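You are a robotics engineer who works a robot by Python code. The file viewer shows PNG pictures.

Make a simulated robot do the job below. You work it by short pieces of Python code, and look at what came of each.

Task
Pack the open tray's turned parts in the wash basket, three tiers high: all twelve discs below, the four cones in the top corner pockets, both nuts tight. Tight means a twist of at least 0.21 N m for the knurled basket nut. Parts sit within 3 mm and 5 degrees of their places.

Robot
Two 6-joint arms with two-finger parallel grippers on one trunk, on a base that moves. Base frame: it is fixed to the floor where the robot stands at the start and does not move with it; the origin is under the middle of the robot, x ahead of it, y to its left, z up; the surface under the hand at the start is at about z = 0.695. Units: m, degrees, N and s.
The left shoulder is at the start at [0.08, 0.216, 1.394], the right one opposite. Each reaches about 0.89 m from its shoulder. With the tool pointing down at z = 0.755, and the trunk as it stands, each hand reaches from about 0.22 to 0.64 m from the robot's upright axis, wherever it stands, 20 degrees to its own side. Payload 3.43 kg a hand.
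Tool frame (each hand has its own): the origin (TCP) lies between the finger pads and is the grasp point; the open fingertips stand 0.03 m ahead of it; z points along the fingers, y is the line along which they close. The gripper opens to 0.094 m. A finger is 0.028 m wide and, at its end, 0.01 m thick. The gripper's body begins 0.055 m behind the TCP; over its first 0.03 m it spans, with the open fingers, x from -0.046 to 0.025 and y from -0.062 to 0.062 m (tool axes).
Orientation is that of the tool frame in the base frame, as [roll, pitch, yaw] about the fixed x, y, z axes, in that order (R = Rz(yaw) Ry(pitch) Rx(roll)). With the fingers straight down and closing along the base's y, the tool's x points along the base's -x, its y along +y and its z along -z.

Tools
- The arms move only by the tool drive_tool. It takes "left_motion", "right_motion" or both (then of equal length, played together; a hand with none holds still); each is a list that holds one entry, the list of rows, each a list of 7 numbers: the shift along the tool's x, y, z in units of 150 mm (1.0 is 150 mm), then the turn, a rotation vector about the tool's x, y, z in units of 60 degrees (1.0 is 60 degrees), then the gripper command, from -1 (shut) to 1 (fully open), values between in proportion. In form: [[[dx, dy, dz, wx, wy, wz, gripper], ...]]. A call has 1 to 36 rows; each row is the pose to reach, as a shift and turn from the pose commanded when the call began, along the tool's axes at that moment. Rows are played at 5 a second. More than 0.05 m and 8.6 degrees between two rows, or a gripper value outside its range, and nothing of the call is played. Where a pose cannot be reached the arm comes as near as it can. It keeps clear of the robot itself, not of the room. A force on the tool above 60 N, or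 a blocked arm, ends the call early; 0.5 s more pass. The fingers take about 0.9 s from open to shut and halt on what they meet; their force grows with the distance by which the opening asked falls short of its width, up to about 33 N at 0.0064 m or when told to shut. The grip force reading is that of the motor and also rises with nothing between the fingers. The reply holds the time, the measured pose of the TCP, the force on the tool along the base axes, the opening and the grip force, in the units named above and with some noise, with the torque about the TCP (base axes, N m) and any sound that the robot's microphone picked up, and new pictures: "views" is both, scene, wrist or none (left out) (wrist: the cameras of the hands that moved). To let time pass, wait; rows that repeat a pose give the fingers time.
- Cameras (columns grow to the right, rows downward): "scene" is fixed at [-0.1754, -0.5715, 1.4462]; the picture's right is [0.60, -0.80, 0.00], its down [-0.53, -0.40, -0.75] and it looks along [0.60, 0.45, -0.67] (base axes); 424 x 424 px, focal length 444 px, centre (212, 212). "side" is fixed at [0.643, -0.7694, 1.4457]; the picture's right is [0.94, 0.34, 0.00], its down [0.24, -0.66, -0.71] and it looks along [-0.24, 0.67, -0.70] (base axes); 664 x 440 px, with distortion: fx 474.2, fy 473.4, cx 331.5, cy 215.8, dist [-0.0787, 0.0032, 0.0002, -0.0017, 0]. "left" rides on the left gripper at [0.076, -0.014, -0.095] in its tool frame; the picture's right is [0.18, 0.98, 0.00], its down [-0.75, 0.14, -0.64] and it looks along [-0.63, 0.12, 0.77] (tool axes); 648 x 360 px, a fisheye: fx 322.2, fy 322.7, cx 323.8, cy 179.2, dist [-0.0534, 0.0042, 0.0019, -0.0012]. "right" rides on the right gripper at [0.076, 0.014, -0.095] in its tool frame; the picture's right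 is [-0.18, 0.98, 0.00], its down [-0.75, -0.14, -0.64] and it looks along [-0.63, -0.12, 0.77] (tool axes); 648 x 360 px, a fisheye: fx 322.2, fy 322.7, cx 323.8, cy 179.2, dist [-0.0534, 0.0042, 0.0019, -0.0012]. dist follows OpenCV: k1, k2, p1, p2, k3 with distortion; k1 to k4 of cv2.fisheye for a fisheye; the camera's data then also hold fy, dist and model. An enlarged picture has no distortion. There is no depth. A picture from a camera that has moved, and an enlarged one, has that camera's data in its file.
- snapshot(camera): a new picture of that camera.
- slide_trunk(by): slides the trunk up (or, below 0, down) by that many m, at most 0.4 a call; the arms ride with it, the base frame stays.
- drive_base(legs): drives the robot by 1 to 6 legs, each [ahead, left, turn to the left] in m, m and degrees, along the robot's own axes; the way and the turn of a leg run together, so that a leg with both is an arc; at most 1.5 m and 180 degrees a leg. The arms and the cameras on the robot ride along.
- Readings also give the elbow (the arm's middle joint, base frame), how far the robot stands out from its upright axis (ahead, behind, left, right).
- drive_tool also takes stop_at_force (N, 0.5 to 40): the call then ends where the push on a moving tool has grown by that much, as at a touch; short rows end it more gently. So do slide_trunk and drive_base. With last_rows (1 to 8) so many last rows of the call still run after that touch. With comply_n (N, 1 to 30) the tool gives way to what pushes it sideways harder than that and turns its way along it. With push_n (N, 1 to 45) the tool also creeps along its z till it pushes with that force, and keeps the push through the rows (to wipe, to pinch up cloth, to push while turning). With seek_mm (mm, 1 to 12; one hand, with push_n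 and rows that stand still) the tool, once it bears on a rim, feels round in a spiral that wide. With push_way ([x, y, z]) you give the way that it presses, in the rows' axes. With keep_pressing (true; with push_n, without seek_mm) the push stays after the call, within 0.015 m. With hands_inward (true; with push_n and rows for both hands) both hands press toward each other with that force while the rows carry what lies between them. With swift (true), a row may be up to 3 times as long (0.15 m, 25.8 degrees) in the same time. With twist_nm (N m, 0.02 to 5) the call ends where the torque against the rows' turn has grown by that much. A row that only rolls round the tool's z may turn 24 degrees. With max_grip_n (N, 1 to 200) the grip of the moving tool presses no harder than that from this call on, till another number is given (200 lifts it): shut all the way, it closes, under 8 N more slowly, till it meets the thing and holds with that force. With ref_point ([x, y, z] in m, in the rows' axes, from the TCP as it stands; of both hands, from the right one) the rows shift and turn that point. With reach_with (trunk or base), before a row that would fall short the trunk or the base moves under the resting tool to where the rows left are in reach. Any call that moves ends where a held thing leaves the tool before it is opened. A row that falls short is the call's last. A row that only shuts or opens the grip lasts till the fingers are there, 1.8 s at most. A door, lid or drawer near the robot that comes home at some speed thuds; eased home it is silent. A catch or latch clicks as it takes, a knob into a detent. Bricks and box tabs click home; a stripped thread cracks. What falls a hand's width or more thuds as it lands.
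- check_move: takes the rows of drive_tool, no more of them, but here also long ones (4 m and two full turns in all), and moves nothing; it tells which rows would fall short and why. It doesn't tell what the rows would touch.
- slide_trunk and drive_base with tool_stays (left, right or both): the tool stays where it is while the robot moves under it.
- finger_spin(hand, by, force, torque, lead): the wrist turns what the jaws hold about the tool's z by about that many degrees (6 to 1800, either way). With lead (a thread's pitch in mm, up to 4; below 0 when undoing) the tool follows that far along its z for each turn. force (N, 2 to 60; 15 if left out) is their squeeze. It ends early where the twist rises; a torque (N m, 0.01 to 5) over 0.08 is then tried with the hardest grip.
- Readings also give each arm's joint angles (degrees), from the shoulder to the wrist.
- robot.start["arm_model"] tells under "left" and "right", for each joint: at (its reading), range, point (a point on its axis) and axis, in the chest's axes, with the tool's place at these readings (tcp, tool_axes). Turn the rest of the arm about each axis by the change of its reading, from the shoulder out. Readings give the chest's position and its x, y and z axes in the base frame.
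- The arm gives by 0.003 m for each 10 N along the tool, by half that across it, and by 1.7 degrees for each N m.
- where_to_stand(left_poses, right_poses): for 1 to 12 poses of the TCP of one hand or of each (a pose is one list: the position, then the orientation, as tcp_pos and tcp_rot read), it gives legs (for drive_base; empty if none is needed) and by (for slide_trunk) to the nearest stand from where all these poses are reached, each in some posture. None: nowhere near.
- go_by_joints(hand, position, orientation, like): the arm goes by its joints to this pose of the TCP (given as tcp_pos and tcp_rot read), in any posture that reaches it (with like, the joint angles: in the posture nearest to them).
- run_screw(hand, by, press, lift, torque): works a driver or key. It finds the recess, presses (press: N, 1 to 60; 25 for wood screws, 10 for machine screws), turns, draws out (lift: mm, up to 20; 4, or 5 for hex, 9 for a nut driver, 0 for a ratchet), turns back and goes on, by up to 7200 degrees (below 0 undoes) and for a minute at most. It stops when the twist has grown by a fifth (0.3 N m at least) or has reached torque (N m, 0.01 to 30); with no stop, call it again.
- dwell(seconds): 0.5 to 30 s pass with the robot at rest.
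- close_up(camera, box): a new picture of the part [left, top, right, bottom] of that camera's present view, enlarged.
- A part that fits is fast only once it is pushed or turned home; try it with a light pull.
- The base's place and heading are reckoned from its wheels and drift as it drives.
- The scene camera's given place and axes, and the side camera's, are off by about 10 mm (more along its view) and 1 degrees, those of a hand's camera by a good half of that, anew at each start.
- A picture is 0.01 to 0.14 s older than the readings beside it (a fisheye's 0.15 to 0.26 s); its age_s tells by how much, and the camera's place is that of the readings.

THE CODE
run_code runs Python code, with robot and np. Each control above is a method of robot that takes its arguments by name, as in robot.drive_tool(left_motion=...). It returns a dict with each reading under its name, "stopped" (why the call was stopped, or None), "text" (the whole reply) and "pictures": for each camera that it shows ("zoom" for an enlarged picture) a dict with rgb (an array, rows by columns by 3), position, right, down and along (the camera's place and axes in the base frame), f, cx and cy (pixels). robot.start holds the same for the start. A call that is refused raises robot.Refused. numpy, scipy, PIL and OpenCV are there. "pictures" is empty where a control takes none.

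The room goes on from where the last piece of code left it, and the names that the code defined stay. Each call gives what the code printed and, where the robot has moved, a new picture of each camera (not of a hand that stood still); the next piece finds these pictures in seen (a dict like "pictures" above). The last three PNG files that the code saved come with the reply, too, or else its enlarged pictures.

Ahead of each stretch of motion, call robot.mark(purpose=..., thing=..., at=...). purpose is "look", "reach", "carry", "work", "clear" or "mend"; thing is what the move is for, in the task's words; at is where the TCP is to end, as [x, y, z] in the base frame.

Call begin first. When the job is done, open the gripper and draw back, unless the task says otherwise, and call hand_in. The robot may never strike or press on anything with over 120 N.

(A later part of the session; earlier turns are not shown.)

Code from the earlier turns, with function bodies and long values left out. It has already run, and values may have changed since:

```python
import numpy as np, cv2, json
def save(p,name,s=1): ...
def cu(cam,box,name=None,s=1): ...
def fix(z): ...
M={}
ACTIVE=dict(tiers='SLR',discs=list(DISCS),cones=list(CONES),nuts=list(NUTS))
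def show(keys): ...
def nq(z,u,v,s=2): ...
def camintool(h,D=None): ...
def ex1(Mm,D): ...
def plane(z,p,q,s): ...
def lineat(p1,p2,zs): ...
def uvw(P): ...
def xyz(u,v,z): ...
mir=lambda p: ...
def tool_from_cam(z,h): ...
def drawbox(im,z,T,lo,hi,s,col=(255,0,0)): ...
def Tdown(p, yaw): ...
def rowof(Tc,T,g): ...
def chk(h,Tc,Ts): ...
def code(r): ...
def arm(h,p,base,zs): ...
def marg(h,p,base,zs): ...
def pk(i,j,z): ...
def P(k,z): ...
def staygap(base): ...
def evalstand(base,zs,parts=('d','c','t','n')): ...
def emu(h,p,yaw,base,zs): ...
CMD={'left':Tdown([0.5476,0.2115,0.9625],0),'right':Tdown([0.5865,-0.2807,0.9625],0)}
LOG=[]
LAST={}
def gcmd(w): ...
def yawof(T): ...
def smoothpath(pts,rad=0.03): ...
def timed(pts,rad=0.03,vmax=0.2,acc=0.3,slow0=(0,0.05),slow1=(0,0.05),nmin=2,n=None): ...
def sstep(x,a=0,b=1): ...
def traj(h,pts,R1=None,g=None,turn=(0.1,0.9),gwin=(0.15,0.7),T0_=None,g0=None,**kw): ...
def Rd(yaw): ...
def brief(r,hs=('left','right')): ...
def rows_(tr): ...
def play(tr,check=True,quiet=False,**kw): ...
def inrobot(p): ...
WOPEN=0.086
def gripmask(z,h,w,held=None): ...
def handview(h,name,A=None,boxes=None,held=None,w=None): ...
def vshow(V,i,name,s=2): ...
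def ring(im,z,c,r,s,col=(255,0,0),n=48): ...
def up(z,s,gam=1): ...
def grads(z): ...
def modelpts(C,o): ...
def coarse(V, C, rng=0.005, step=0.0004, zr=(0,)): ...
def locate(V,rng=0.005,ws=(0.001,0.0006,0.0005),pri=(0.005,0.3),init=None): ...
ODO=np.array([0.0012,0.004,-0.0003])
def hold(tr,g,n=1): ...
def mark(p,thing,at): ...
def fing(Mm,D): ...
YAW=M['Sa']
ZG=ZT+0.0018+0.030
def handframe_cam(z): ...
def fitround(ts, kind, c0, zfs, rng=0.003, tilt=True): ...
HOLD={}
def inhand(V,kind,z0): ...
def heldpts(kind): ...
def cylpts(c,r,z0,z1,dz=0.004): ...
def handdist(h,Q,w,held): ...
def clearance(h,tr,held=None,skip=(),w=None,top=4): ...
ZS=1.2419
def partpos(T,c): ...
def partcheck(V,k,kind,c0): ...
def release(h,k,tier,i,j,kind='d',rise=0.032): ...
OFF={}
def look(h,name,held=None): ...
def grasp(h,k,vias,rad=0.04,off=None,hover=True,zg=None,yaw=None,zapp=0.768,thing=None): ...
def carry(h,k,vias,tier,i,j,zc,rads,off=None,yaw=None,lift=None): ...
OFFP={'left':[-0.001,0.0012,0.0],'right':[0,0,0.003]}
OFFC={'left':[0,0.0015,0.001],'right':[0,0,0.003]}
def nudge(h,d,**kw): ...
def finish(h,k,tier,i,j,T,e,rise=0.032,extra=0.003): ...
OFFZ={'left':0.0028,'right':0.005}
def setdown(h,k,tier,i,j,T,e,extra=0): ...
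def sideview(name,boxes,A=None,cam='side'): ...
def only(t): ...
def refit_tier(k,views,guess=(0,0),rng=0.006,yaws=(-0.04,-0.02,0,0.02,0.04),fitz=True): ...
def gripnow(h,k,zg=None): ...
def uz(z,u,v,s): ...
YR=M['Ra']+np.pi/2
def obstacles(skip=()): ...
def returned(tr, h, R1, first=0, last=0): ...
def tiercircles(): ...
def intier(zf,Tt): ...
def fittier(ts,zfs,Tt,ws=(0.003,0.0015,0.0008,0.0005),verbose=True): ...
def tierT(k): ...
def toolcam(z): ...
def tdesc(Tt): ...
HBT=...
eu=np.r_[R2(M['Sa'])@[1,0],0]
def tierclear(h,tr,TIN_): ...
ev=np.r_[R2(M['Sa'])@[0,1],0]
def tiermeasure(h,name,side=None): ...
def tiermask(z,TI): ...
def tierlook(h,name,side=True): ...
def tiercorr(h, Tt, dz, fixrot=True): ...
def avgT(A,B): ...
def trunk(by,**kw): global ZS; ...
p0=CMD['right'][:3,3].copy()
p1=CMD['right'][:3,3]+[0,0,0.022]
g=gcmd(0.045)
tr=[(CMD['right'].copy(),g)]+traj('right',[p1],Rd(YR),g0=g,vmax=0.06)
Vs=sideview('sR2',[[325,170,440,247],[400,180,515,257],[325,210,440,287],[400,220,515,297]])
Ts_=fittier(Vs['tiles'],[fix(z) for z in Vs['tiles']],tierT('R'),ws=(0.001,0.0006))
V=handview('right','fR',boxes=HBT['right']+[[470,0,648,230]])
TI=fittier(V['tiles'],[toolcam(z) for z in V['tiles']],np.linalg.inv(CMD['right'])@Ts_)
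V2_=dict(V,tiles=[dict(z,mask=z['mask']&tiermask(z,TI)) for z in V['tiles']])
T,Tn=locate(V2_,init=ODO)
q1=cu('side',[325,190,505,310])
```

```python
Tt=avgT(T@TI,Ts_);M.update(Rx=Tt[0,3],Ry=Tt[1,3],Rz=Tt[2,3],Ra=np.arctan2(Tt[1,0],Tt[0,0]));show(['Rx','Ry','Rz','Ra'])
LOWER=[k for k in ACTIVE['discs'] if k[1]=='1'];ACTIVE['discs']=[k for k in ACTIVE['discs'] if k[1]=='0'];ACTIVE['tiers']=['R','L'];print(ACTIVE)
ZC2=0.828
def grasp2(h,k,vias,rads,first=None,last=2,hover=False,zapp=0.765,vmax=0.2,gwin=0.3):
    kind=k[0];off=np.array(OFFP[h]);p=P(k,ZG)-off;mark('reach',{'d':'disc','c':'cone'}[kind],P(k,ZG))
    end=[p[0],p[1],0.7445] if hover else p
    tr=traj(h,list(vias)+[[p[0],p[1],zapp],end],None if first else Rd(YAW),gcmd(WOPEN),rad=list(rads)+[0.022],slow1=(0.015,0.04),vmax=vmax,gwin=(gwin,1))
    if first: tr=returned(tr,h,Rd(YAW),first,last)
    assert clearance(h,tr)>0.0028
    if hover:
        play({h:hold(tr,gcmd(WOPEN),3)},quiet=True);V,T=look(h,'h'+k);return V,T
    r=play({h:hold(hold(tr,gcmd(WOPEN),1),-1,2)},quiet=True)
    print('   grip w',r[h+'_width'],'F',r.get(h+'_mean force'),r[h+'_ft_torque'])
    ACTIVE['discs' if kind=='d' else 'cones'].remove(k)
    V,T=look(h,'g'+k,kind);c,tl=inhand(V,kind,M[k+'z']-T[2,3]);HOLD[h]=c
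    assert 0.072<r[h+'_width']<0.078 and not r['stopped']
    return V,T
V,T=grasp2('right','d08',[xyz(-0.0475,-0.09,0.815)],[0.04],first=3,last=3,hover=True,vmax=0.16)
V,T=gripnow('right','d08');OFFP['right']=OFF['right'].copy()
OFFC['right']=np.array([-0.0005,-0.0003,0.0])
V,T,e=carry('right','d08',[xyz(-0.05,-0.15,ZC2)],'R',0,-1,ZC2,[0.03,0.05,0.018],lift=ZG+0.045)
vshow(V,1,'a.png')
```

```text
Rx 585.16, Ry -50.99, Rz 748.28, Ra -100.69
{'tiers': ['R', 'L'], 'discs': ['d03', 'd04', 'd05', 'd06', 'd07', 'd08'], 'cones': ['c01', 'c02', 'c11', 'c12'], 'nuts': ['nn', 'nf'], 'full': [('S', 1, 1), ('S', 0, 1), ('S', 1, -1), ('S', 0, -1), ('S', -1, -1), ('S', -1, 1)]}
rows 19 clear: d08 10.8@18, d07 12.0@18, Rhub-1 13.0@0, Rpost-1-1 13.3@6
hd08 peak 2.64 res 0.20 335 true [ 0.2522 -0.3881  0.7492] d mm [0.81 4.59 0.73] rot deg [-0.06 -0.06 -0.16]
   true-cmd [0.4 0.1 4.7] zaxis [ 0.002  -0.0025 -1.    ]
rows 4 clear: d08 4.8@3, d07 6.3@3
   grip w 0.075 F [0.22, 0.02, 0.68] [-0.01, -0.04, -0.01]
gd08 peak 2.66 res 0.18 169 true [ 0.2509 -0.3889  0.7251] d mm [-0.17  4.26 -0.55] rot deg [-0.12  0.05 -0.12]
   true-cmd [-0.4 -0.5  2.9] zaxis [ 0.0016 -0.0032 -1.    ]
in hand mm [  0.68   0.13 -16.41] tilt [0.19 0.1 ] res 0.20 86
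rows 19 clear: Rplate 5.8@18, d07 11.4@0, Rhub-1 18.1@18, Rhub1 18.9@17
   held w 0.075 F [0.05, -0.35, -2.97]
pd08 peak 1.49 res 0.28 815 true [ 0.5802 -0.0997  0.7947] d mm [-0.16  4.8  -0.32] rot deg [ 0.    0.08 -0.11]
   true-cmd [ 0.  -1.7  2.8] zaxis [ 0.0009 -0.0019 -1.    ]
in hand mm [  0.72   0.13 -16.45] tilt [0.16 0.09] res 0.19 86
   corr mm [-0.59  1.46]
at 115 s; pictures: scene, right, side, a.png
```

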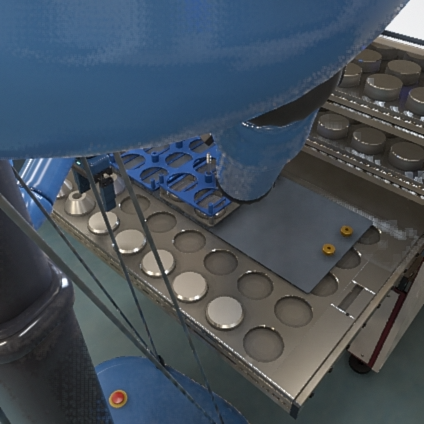

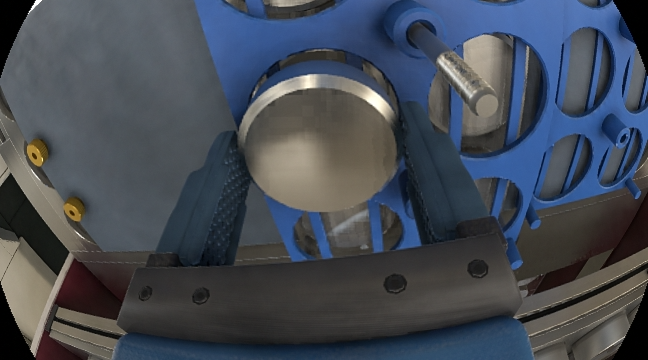

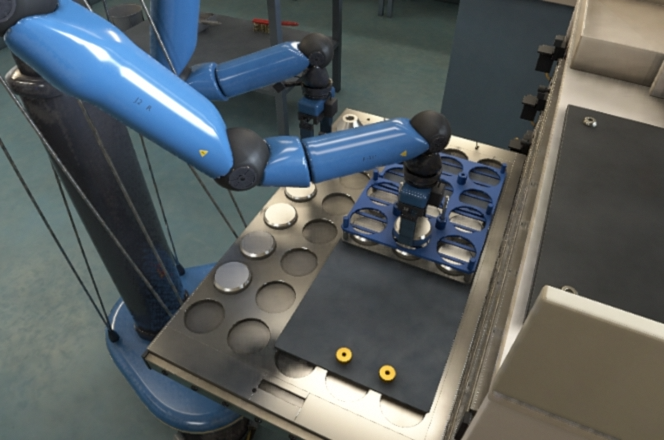

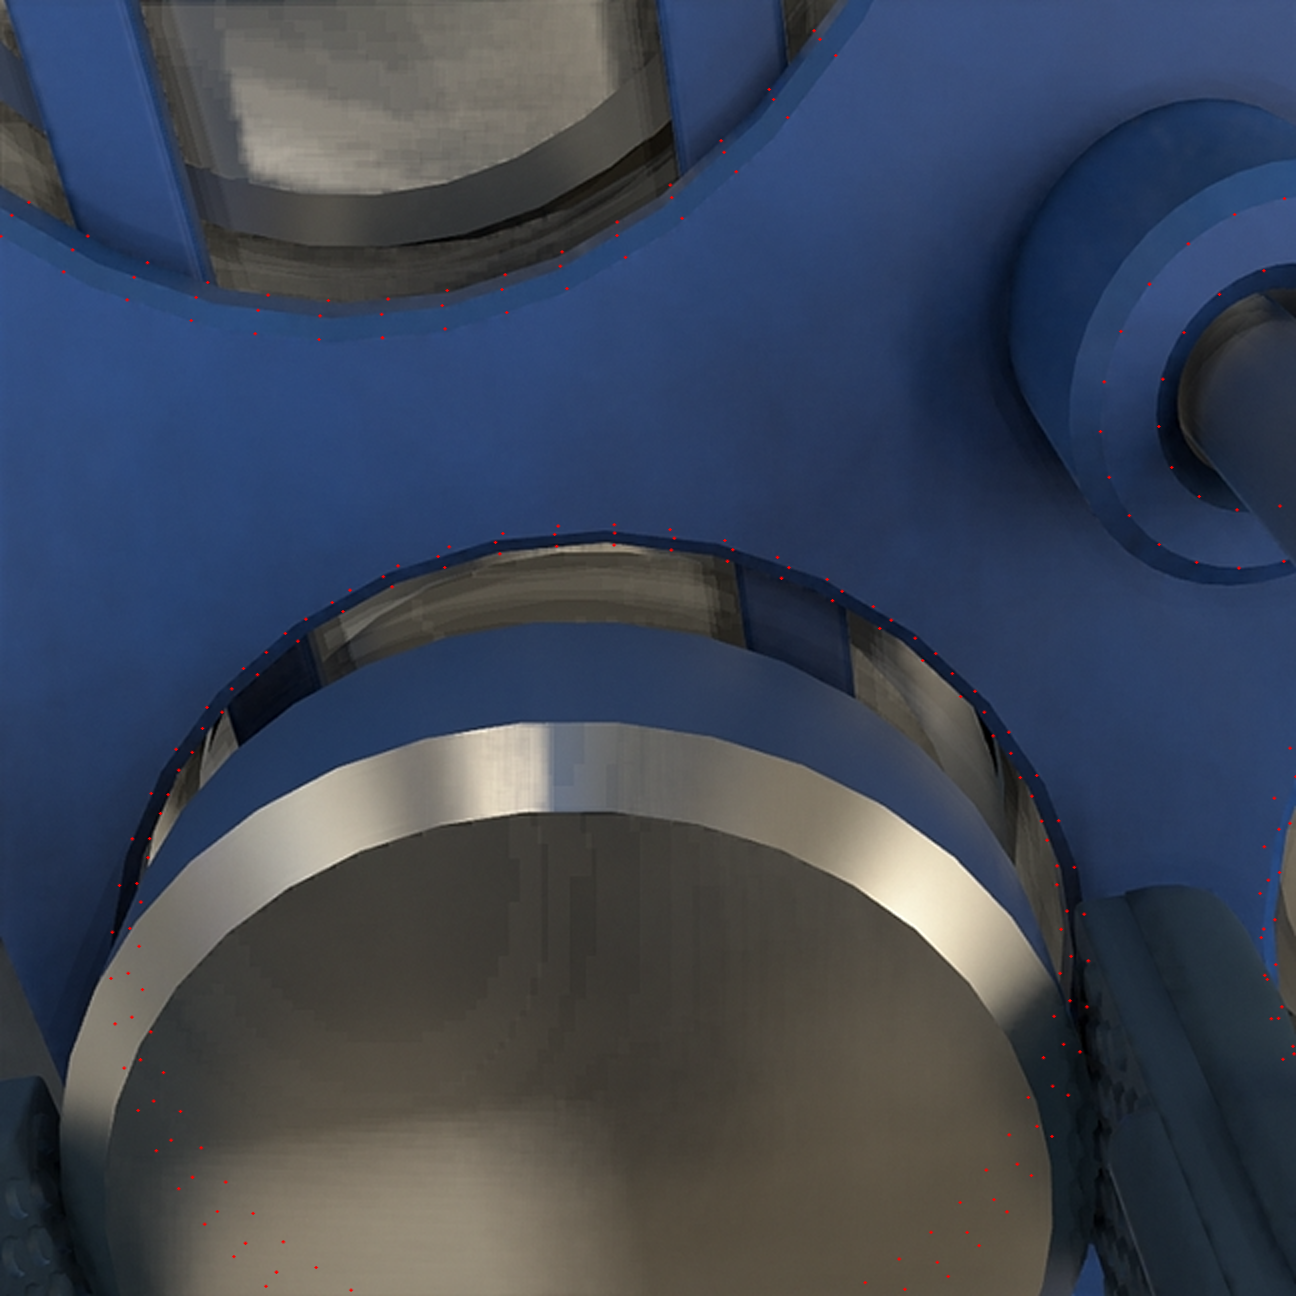

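```python
OFFS={'right':np.array([0.0003,-0.0012,0]),'left':np.array([-0.0007,0.0015,0])}
def finish(h,k,tier,i,j,T,e,rise=0.032):
    assert np.linalg.norm(e[:2])<0.0045
    e=e.copy();e[:2]+=0.5*(OFF[h]-OFFS[h])[:2]
    V,d,r=setdown(h,k,tier,i,j,T,e)
    if r['stopped']: CMD[h][2,3]+=OFF[h][2]-0.002
    assert abs(d[2])<0.0012 and np.linalg.norm(d[:2])<0.002, 'not seated'
    return release(h,k,tier,i,j,k[0],rise)
OFFZ['right']=0.0042
V=finish('right','d08','R',0,-1,T,e)
OFFP['right']=np.array([0.0,-0.0005,0.0022]);OFFC['right']=np.array([0.0002,-0.0012,0.0012])
V,T=grasp2('right','d07',[xyz(-0.04,-0.115,0.82)],[0.04])
V,T,e=carry('right','d07',[xyz(-0.16,-0.125,ZC2)],'R',-1,-1,ZC2,[0.03,0.05,0.015],lift=ZG+0.045)
vshow(V,1,'a.png')
```

```text
sd08 peak 1.54 res 0.26 692 true [ 0.5805 -0.0982  0.7805] d mm [ 1.17  4.1  -0.16] rot deg [ 0.04 -0.1  -0.04]
   true-cmd [ 1.  -1.4  4.2] zaxis [ 0.0012 -0.0019 -1.    ]
in hand mm [  0.71   0.13 -16.43] tilt [0.18 0.06] res 0.18 86
   set: off mm [0.81 0.09 0.04] F [-1.21, -0.86, 4.32] [-0.04, 0.06, 0.0]
rd08 peak 1.51 res 0.29 953 true [ 0.5784 -0.0971  0.81  ] d mm [0.99 3.35 0.09] rot deg [ 0.02 -0.07 -0.01]
SEAT d08: off mm [ 1.14  0.25 -0.01] tilt [-0.   -0.01] res 0.16 73 | true-cmd [-1.1 -0.3  1.8] F [-0.1, 0.4, 0.1]
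rows 16 clear: d07 4.5@14, d06 6.2@14, rod-1 15.6@1, d08 15.7@0
   grip w 0.0751 F [-0.06, 0.03, 0.08] [-0.02, 0.01, 0.01]
gd07 peak 2.85 res 0.18 172 true [ 0.2643 -0.2911  0.7269] d mm [0.79 5.03 0.33] rot deg [-0.06  0.02 -0.14]
   true-cmd [ 2.  -0.8  2.2] zaxis [ 0.0004 -0.0031 -1.    ]
in hand mm [ -2.14   0.14 -18.16] tilt [0.1  0.11] res 0.25 79
rows 15 clear: Rplate 4.0@14, Rpost-1-1 4.3@12, d06 11.7@0, Rhub-1 16.9@14
   held w 0.075 F [-0.55, -0.12, -3.15]
pd07 peak 1.50 res 0.27 751 true [ 0.4899 -0.0885  0.7939] d mm [ 1.36  6.2  -0.57] rot deg [ 0.04  0.16 -0.04]
   true-cmd [ 2.  -0.7  1.5] zaxis [ 0.     -0.0014 -1.    ]
in hand mm [ -2.1    0.13 -18.22] tilt [ 0.08 -0.03] res 0.24 79
   corr mm [-1.87 -0.49]
at 128 s; pictures: scene, right, side, a.png
```

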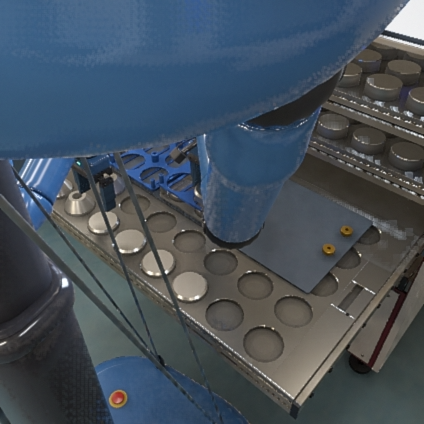

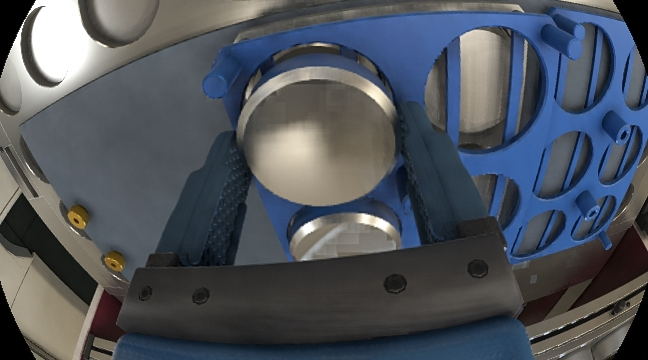

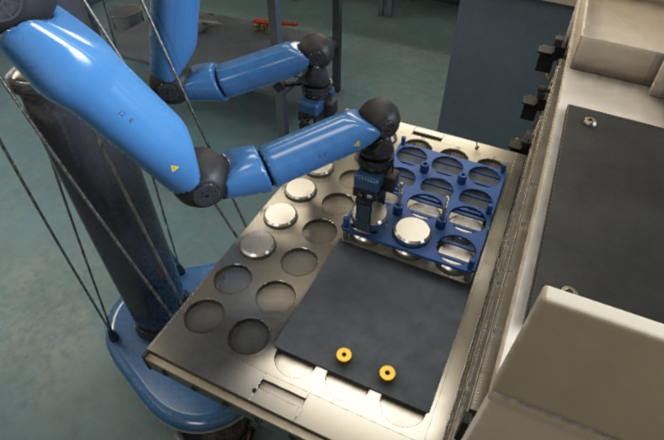

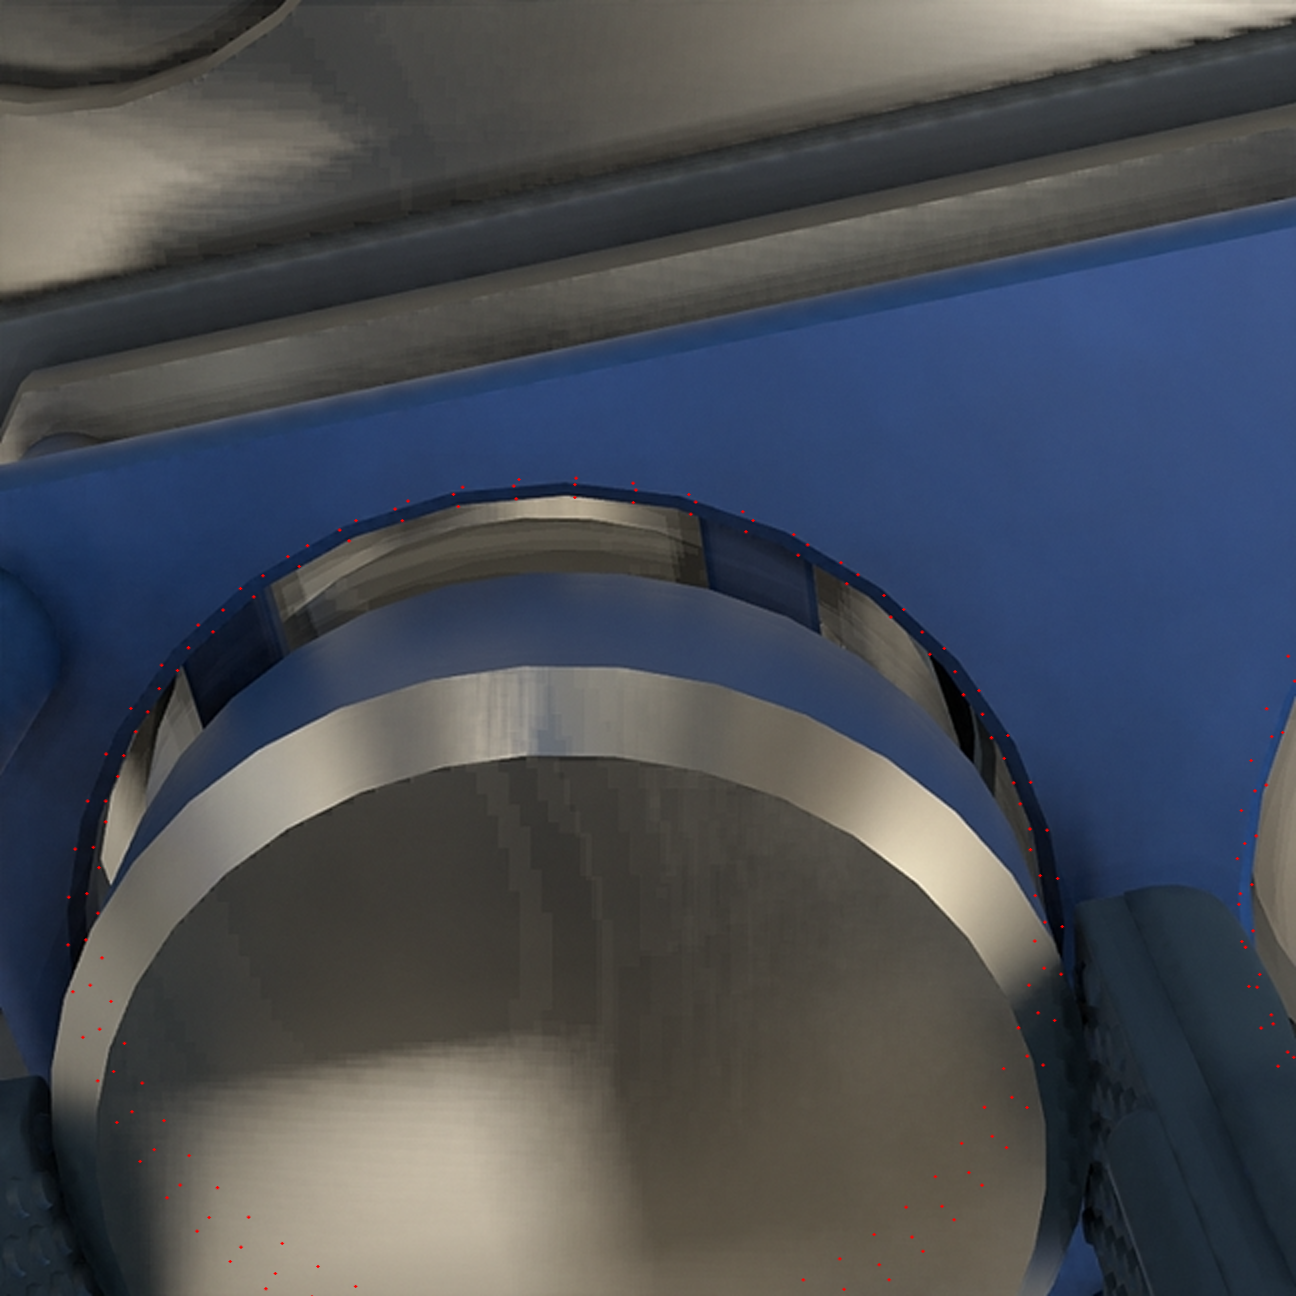

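```python
OFFZ['right']=0.0037;OFFS['right']=np.array([0.001,-0.0012,0])
V=finish('right','d07','R',-1,-1,T,e)
OFFP['right']=np.array([0.001,-0.0006,0.0022]);OFFC['right']=np.array([0.0008,-0.001,0.0012])
V,T=grasp2('right','d06',[xyz(-0.17,-0.08,0.817)],[0.04])
V,T,e=carry('right','d06',[xyz(-0.19,-0.02,ZC2),xyz(-0.115,0.04,ZC2)],'R',-1,1,ZC2,[0.03,0.04,0.02,0.012],lift=ZG+0.045)
vshow(V,1,'a.png')
```

```text
sd07 peak 1.41 res 0.24 586 true [ 0.4876 -0.0884  0.7822] d mm [0.79 4.07 0.46] rot deg [-0.01  0.09 -0.16]
   true-cmd [ 1.1 -0.3  3.7] zaxis [ 0.0002 -0.0012 -1.    ]
in hand mm [ -2.1    0.13 -18.24] tilt [ 0.11 -0.03] res 0.22 79
   set: off mm [-0.38  0.61 -0.02] F [-0.4, -0.94, 2.0] [-0.02, 0.05, 0.02]
rd07 peak 1.48 res 0.26 824 true [ 0.4866 -0.0876  0.8134] d mm [ 0.22  4.4  -0.2 ] rot deg [ 0.    0.06 -0.06]
SEAT d07: off mm [-0.22  0.78 -0.02] tilt [-0.06 -0.01] res 0.17 65 | true-cmd [0.1 0.5 2.9] F [-0.1, 0.6, 0.1]
rows 12 clear: d06 4.5@10, d05 5.5@10, Rpost-1-1 12.7@1, d07 17.8@1
   grip w 0.0751 F [0.09, -0.01, 0.15] [-0.01, 0.01, 0.01]
gd06 peak 2.98 res 0.15 175 true [ 0.2707 -0.1945  0.7278] d mm [1.11 6.12 0.37] rot deg [ 0.03  0.01 -0.11]
   true-cmd [ 0.1 -2.1  3.1] zaxis [ 0.0008 -0.0021 -1.    ]
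in hand mm [  0.74   0.14 -19.2 ] tilt [0.05 0.04] res 0.17 86
rows 16 clear: Rplate 4.1@15, Rpost-11 5.5@13, d07 9.6@15, d05 11.0@0
   held w 0.0751 F [0.07, -0.48, -2.96]
pd06 peak 1.55 res 0.27 603 true [0.4953 0.0063 0.7943] d mm [0.05 3.5  0.13] rot deg [-0.02  0.14 -0.06]
   true-cmd [ 1.4 -0.4  0.9] zaxis [-0.0012 -0.001  -1.    ]
in hand mm [  0.76   0.13 -19.22] tilt [0.07 0.03] res 0.13 86
   corr mm [-0.59 -0.6 ]
at 140 s; pictures: scene, right, side, a.png
```

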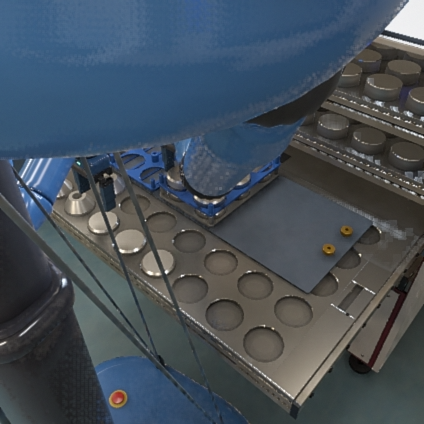

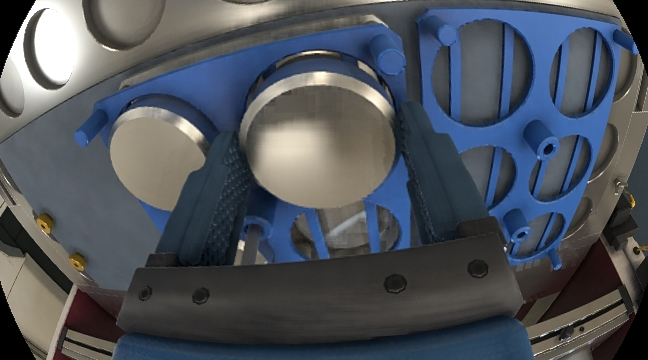

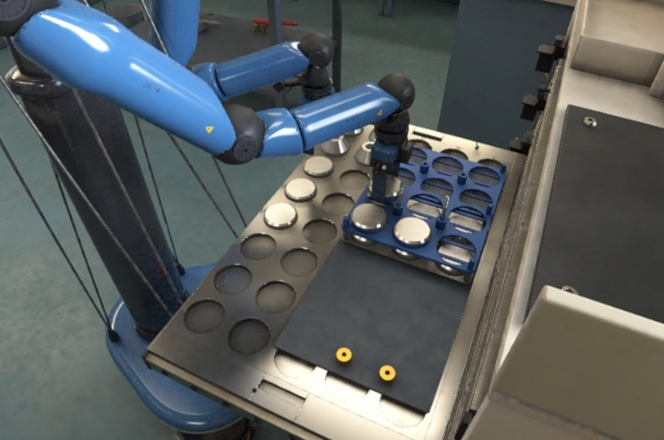

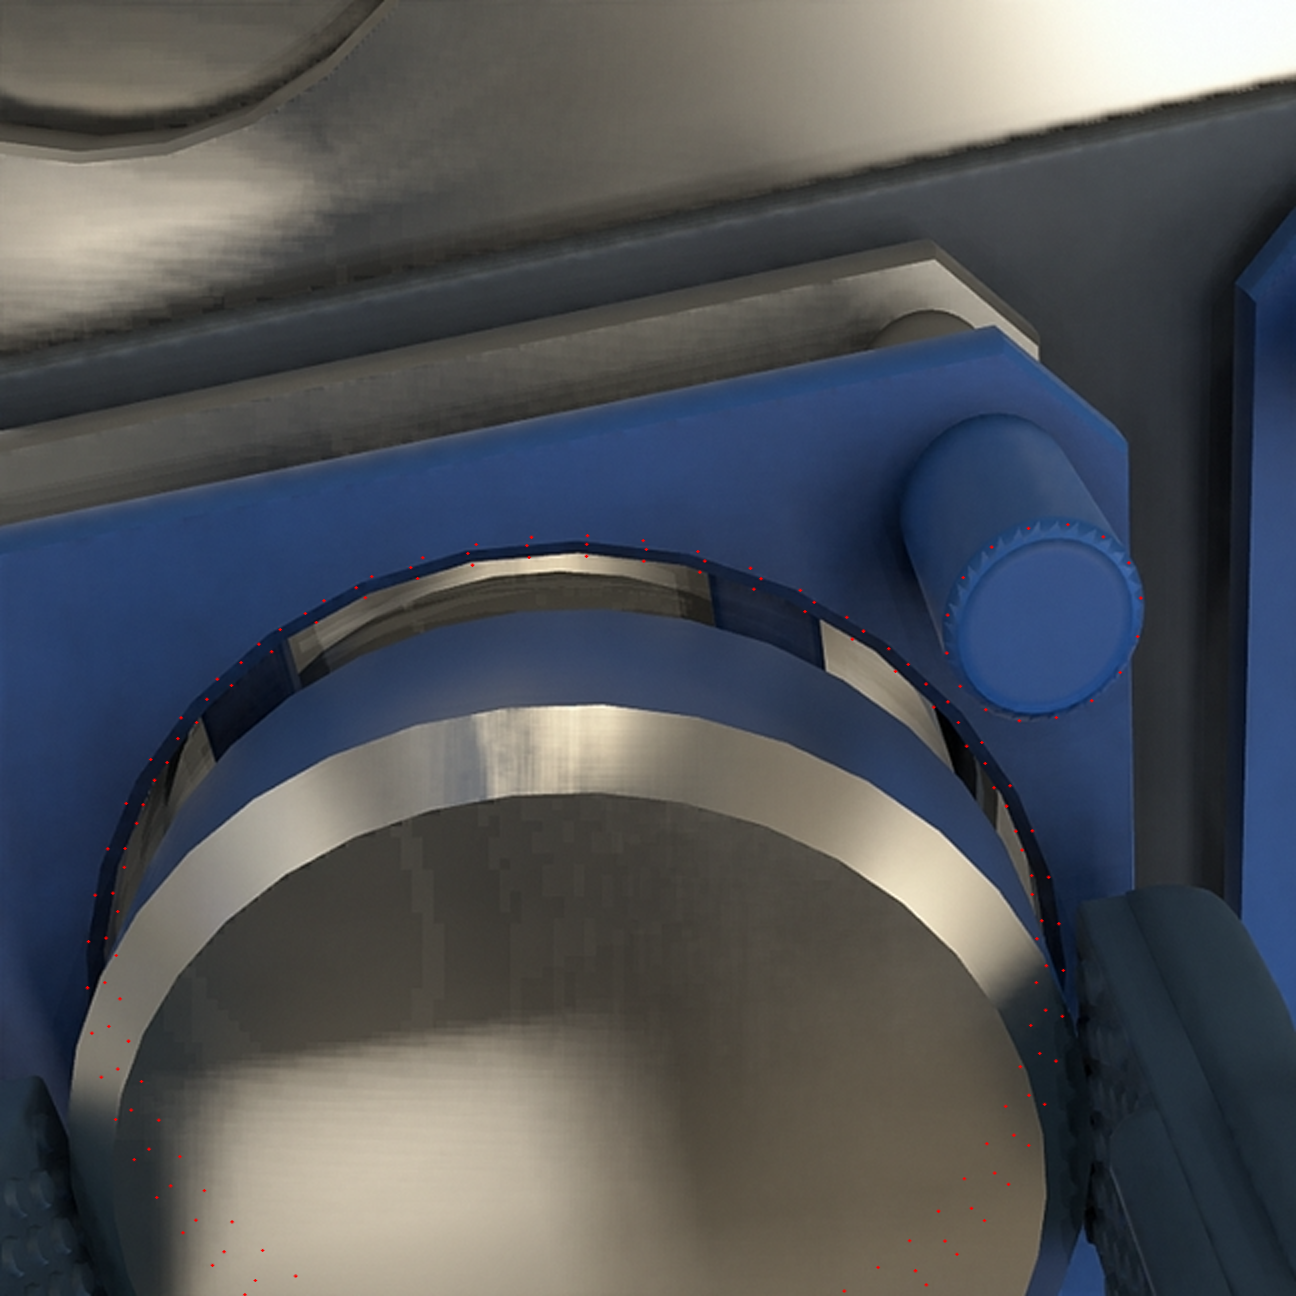

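```python
V=finish('right','d06','R',-1,1,T,e)
p=P('nn',0.765);mark('reach','nut',p)
tr=traj('right',[xyz(-0.125,0.035,0.822),xyz(-0.12,-0.13,0.822),p],None,gcmd(0.044),rad=[0.025,0.08],gwin=(0.25,1),vmax=0.15)
tr=returned(tr,'right',Rd(YR),4,1)
assert clearance('right',tr)>0.004
r=play({'right':tr},quiet=True)
V,T=look('left','w03')
OFF['left']=np.array([-0.001,0.0012,0.0015])*0.5+OFF['left']*0.5
V,T=gripnow('left','d03');OFFP['left']=OFF['left'].copy();OFFC['left']=np.array([-0.0007,0.0015,OFF['left'][2]-0.001])
V,T,e=carry('left','d03',[xyz(-0.19,0.105,ZC2),xyz(0.05,0.08,ZC2)],'R',1,1,ZC2,[0.03,0.04,0.04,0.018],lift=ZG+0.05)
vshow(V,1,'a.png')
```

```text
sd06 peak 1.64 res 0.27 526 true [0.4943 0.0065 0.7832] d mm [0.56 3.51 0.39] rot deg [-0.05 -0.04 -0.03]
   true-cmd [ 0.7 -0.   3.7] zaxis [-0.0007 -0.0005 -1.    ]
in hand mm [  0.76   0.14 -19.23] tilt [ 0.12 -0.  ] res 0.16 84
   set: off mm [-0.46  0.8  -0.03] F [-0.43, -0.03, 2.41] [-0.05, 0.0, 0.0]
rd06 peak 1.60 res 0.28 737 true [0.4944 0.0066 0.8135] d mm [-0.06  3.98  0.45] rot deg [0.01 0.11 0.  ]
SEAT d06: off mm [-0.41  0.88 -0.05] tilt [-0.   0.1] res 0.21 66 | true-cmd [0.8 0.1 2. ] F [0.6, 0.2, -0.4]
Traceback (most recent call last):
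  File "code58", line 5, in <module>
    tr=returned(tr,'right',Rd(YR),4,1)
  File "code46", line 10, in returned
    a=np.degrees(Rot.from_matrix(CMD[h][:3,:3].T@R1).magnitude())/w.sum();assert a<8.5,a
                                                                                 ^^^^^
AssertionError: 8.654615364563647
at 143 s; pictures: scene, right, side, 860_zoom.png, 861_zoom.png, 862_zoom.png
```

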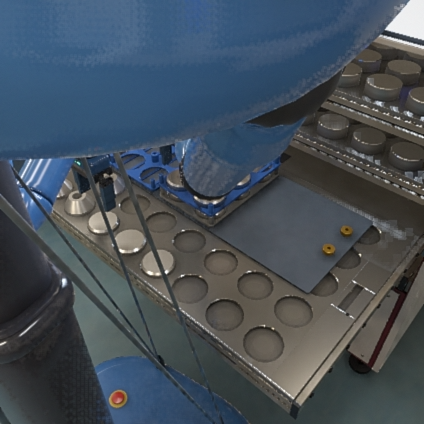

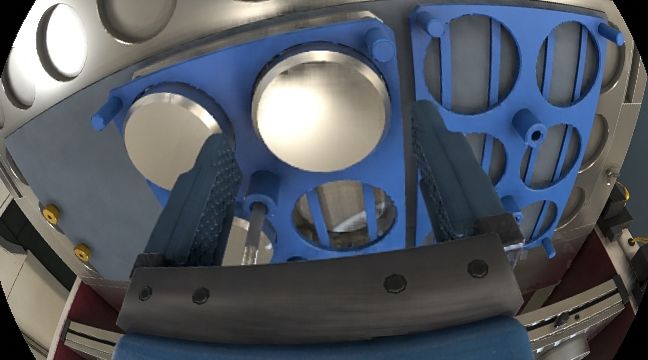

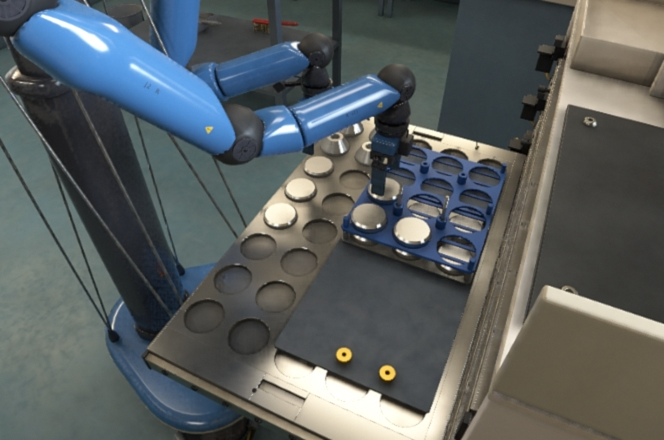

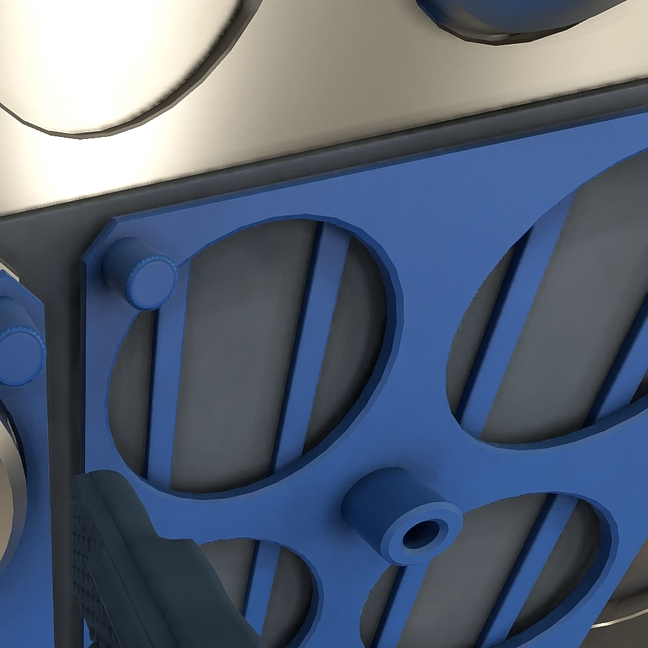

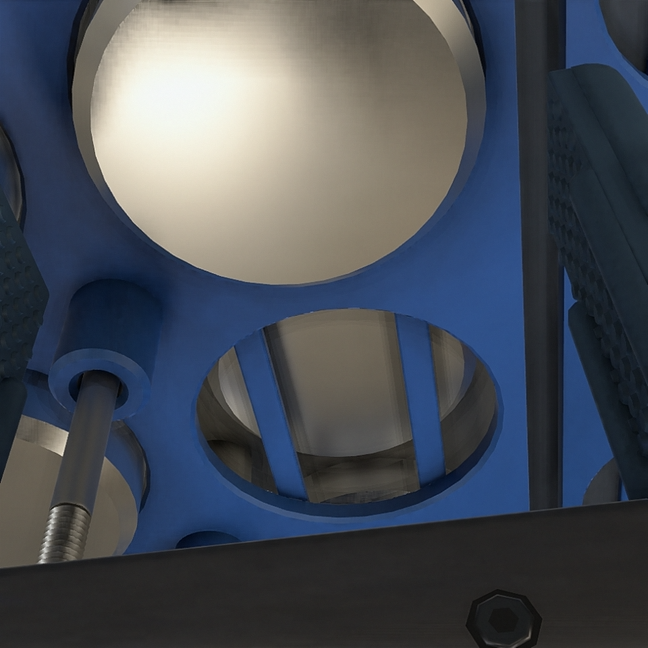

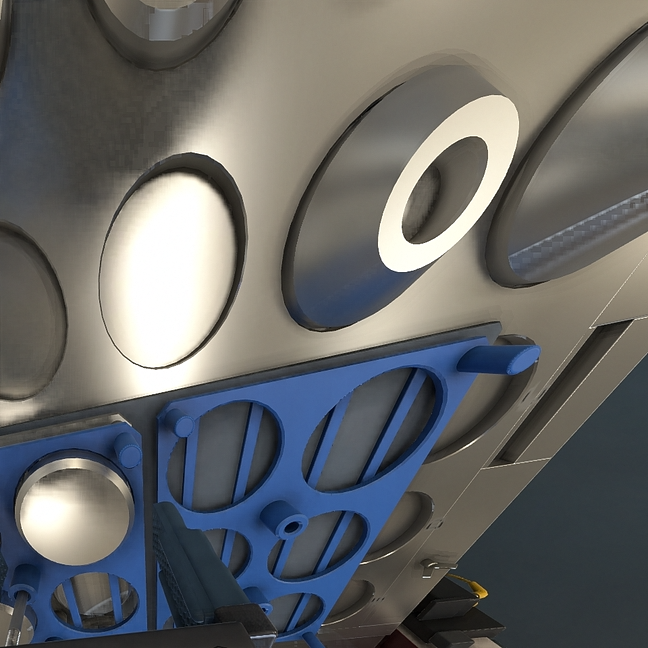

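```python
import inspect
p=P('nn',0.765); mark('reach','nut',p)
tr=traj('right',[xyz(-0.125,0.035,0.822),xyz(-0.12,-0.13,0.822),p],None,gcmd(0.044),rad=[0.025,0.08],gwin=(0.25,1),vmax=0.13)
tr=returned(tr,'right',Rd(YR),4,1)
assert clearance('right',tr)>0.003
r=play({'right':tr})
```

```text
rows 19 clear: Rpost-11 13.0@1, Rpost-1-1 14.9@8, nn 18.6@18, d07 19.3@0
t=147.3 stopped=None
 right: pos [0.5319, -0.3905, 0.7699] rot [-179.9, -0.1, -95.8] F [-0.4, 0.3, -0.3] Tq [0.0, 0.02, -0.01] w 0.0438 gf 0.1 j [0.7, 6.0, 0.0, 96.2, -0.1, -102.1, -80.4] | meas-cmd [ 0.5 -3.2  4.9]
 right joints allow a turn about the tool's z of: [250.0, -90.0]
at 147 s; pictures: scene, right, side
```

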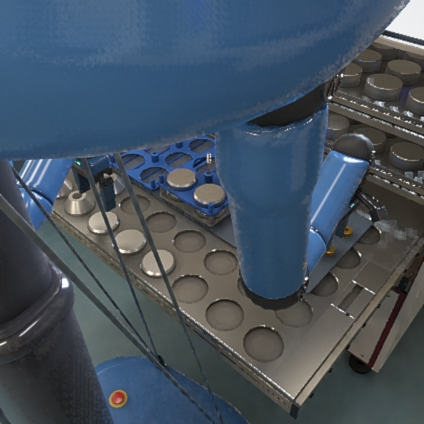

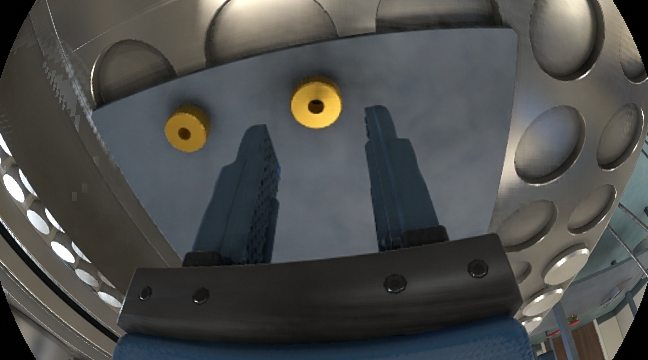

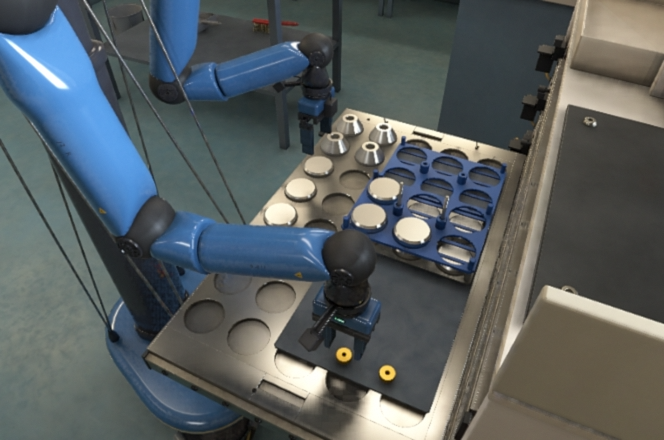

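```python
V,T=look('left','w03'); OFF['left']=0.5*np.array([-0.001,0.0012,0.0015])+0.5*OFF['left']
V,T=gripnow('left','d03')
print(OFFP,OFFC,OFF)
```

```text
w03 peak 2.12 res 0.18 508 true [0.2999 0.0986 0.8062] d mm [ 1.9   3.53 -1.1 ] rot deg [ 0.01 -0.   -0.09]
   true-cmd [-1.8  1.8 -0.2] zaxis [-0.001  -0.0047 -1.    ]
rows 8 clear: d03 3.7@6, d04 4.8@6, c02 8.2@6, c12 54.8@7
   grip w 0.0746 F [-0.24, -0.11, 0.0] [0.0, -0.02, -0.02]
gd03 peak 2.60 res 0.13 180 true [0.3004 0.099  0.7254] d mm [1.63 3.2  0.27] rot deg [ 0.02 -0.05 -0.1 ]
   true-cmd [-2.2  1.8 -0.8] zaxis [-0.0011 -0.0041 -1.    ]
in hand mm [  1.15  -0.35 -17.07] tilt [ 0.22 -0.04] res 0.17 85
{'left': [-0.0005, 0.0018, 0.0015], 'right': array([ 0.001 , -0.0006,  0.0022])} {'left': [-0.0003, 0.0016, -0.0005], 'right': array([ 0.0008, -0.001 ,  0.0012])} {'left': array([-0.0022,  0.0018, -0.0008]), 'right': array([0.0008, 0.0001, 0.002 ])}
at 151 s; pictures: scene, left, side, 876_zoom.png, 877_zoom.png, 878_zoom.png
```

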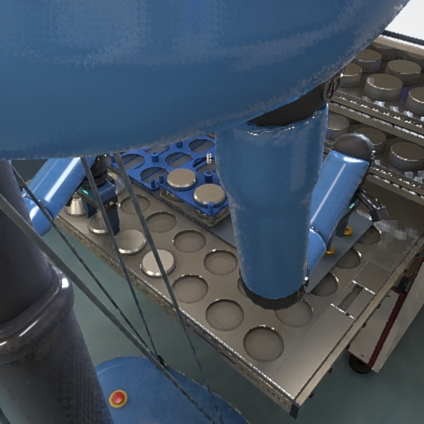

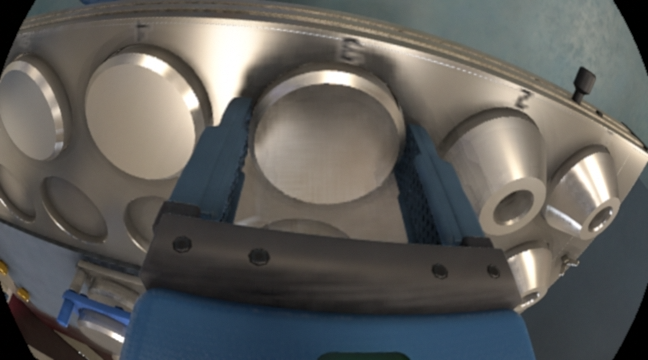

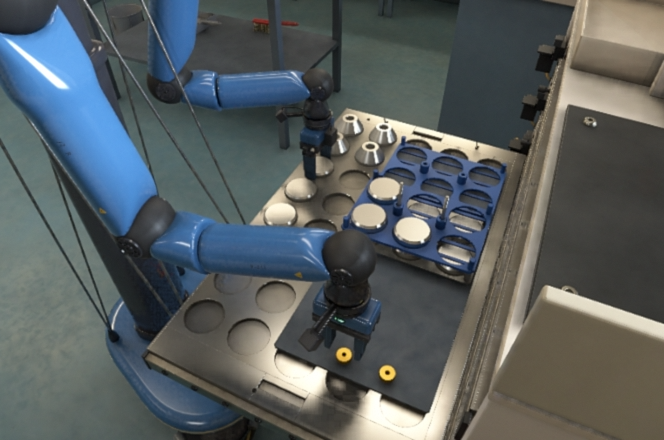

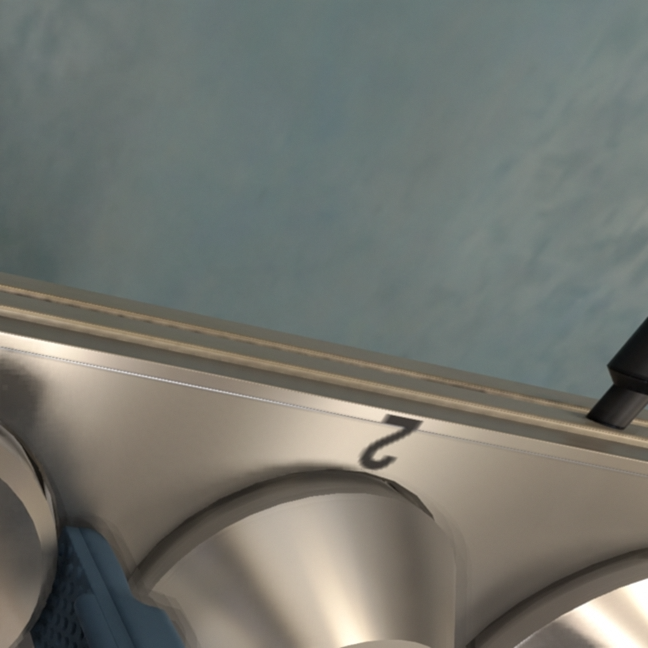

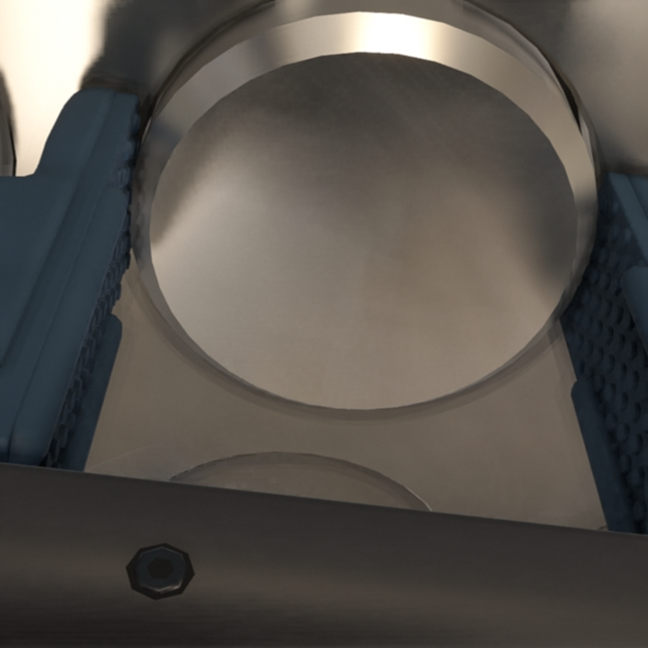

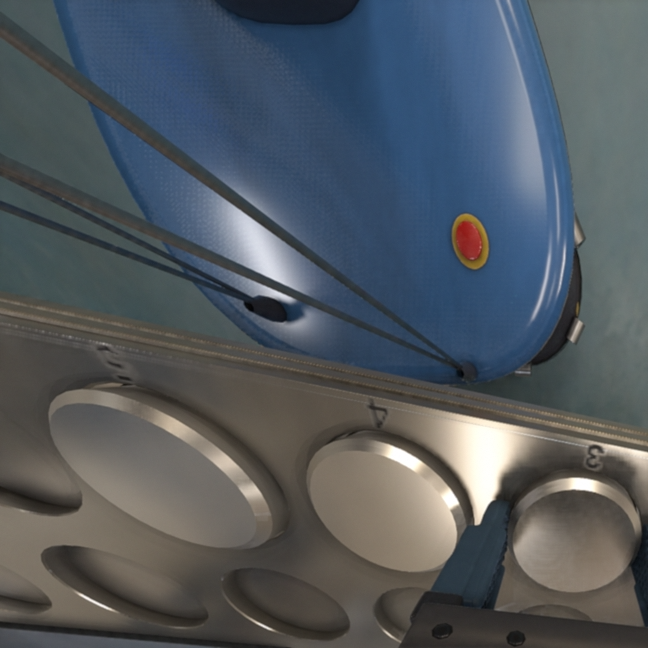

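```python
OFFP['left']=[-0.0015,0.0018,0.0];OFFC['left']=[-0.001,0.0016,-0.0015]
V,T,e=carry('left','d03',[xyz(-0.19,0.105,ZC2),xyz(0.05,0.08,ZC2)],'R',1,1,ZC2,[0.03,0.04,0.04,0.018],lift=ZG+0.05)
print(OFFS,OFFZ)
```

```text
rows 18 clear: Rplate 7.0@17, Rpost11 8.9@16, rod1 8.9@14, d04 10.3@0
   held w 0.0746 F [-0.39, 0.19, -2.79]
pd03 peak 1.71 res 0.28 553 true [ 0.6833 -0.0126  0.7929] d mm [ 0.58  2.99 -1.5 ] rot deg [ 0.08  0.08 -0.14]
   true-cmd [-0.9  1.8 -1.2] zaxis [-0.0029 -0.0035 -1.    ]
in hand mm [  1.18  -0.36 -17.12] tilt [0.1  0.13] res 0.18 86
   corr mm [-0.05 -0.18]
{'right': array([ 0.001 , -0.0012,  0.    ]), 'left': array([-0.0007,  0.0015,  0.    ])} {'left': 0.0028, 'right': 0.0037}
at 155 s; pictures: scene, left, side, 884_zoom.png, 885_zoom.png, 886_zoom.png
```

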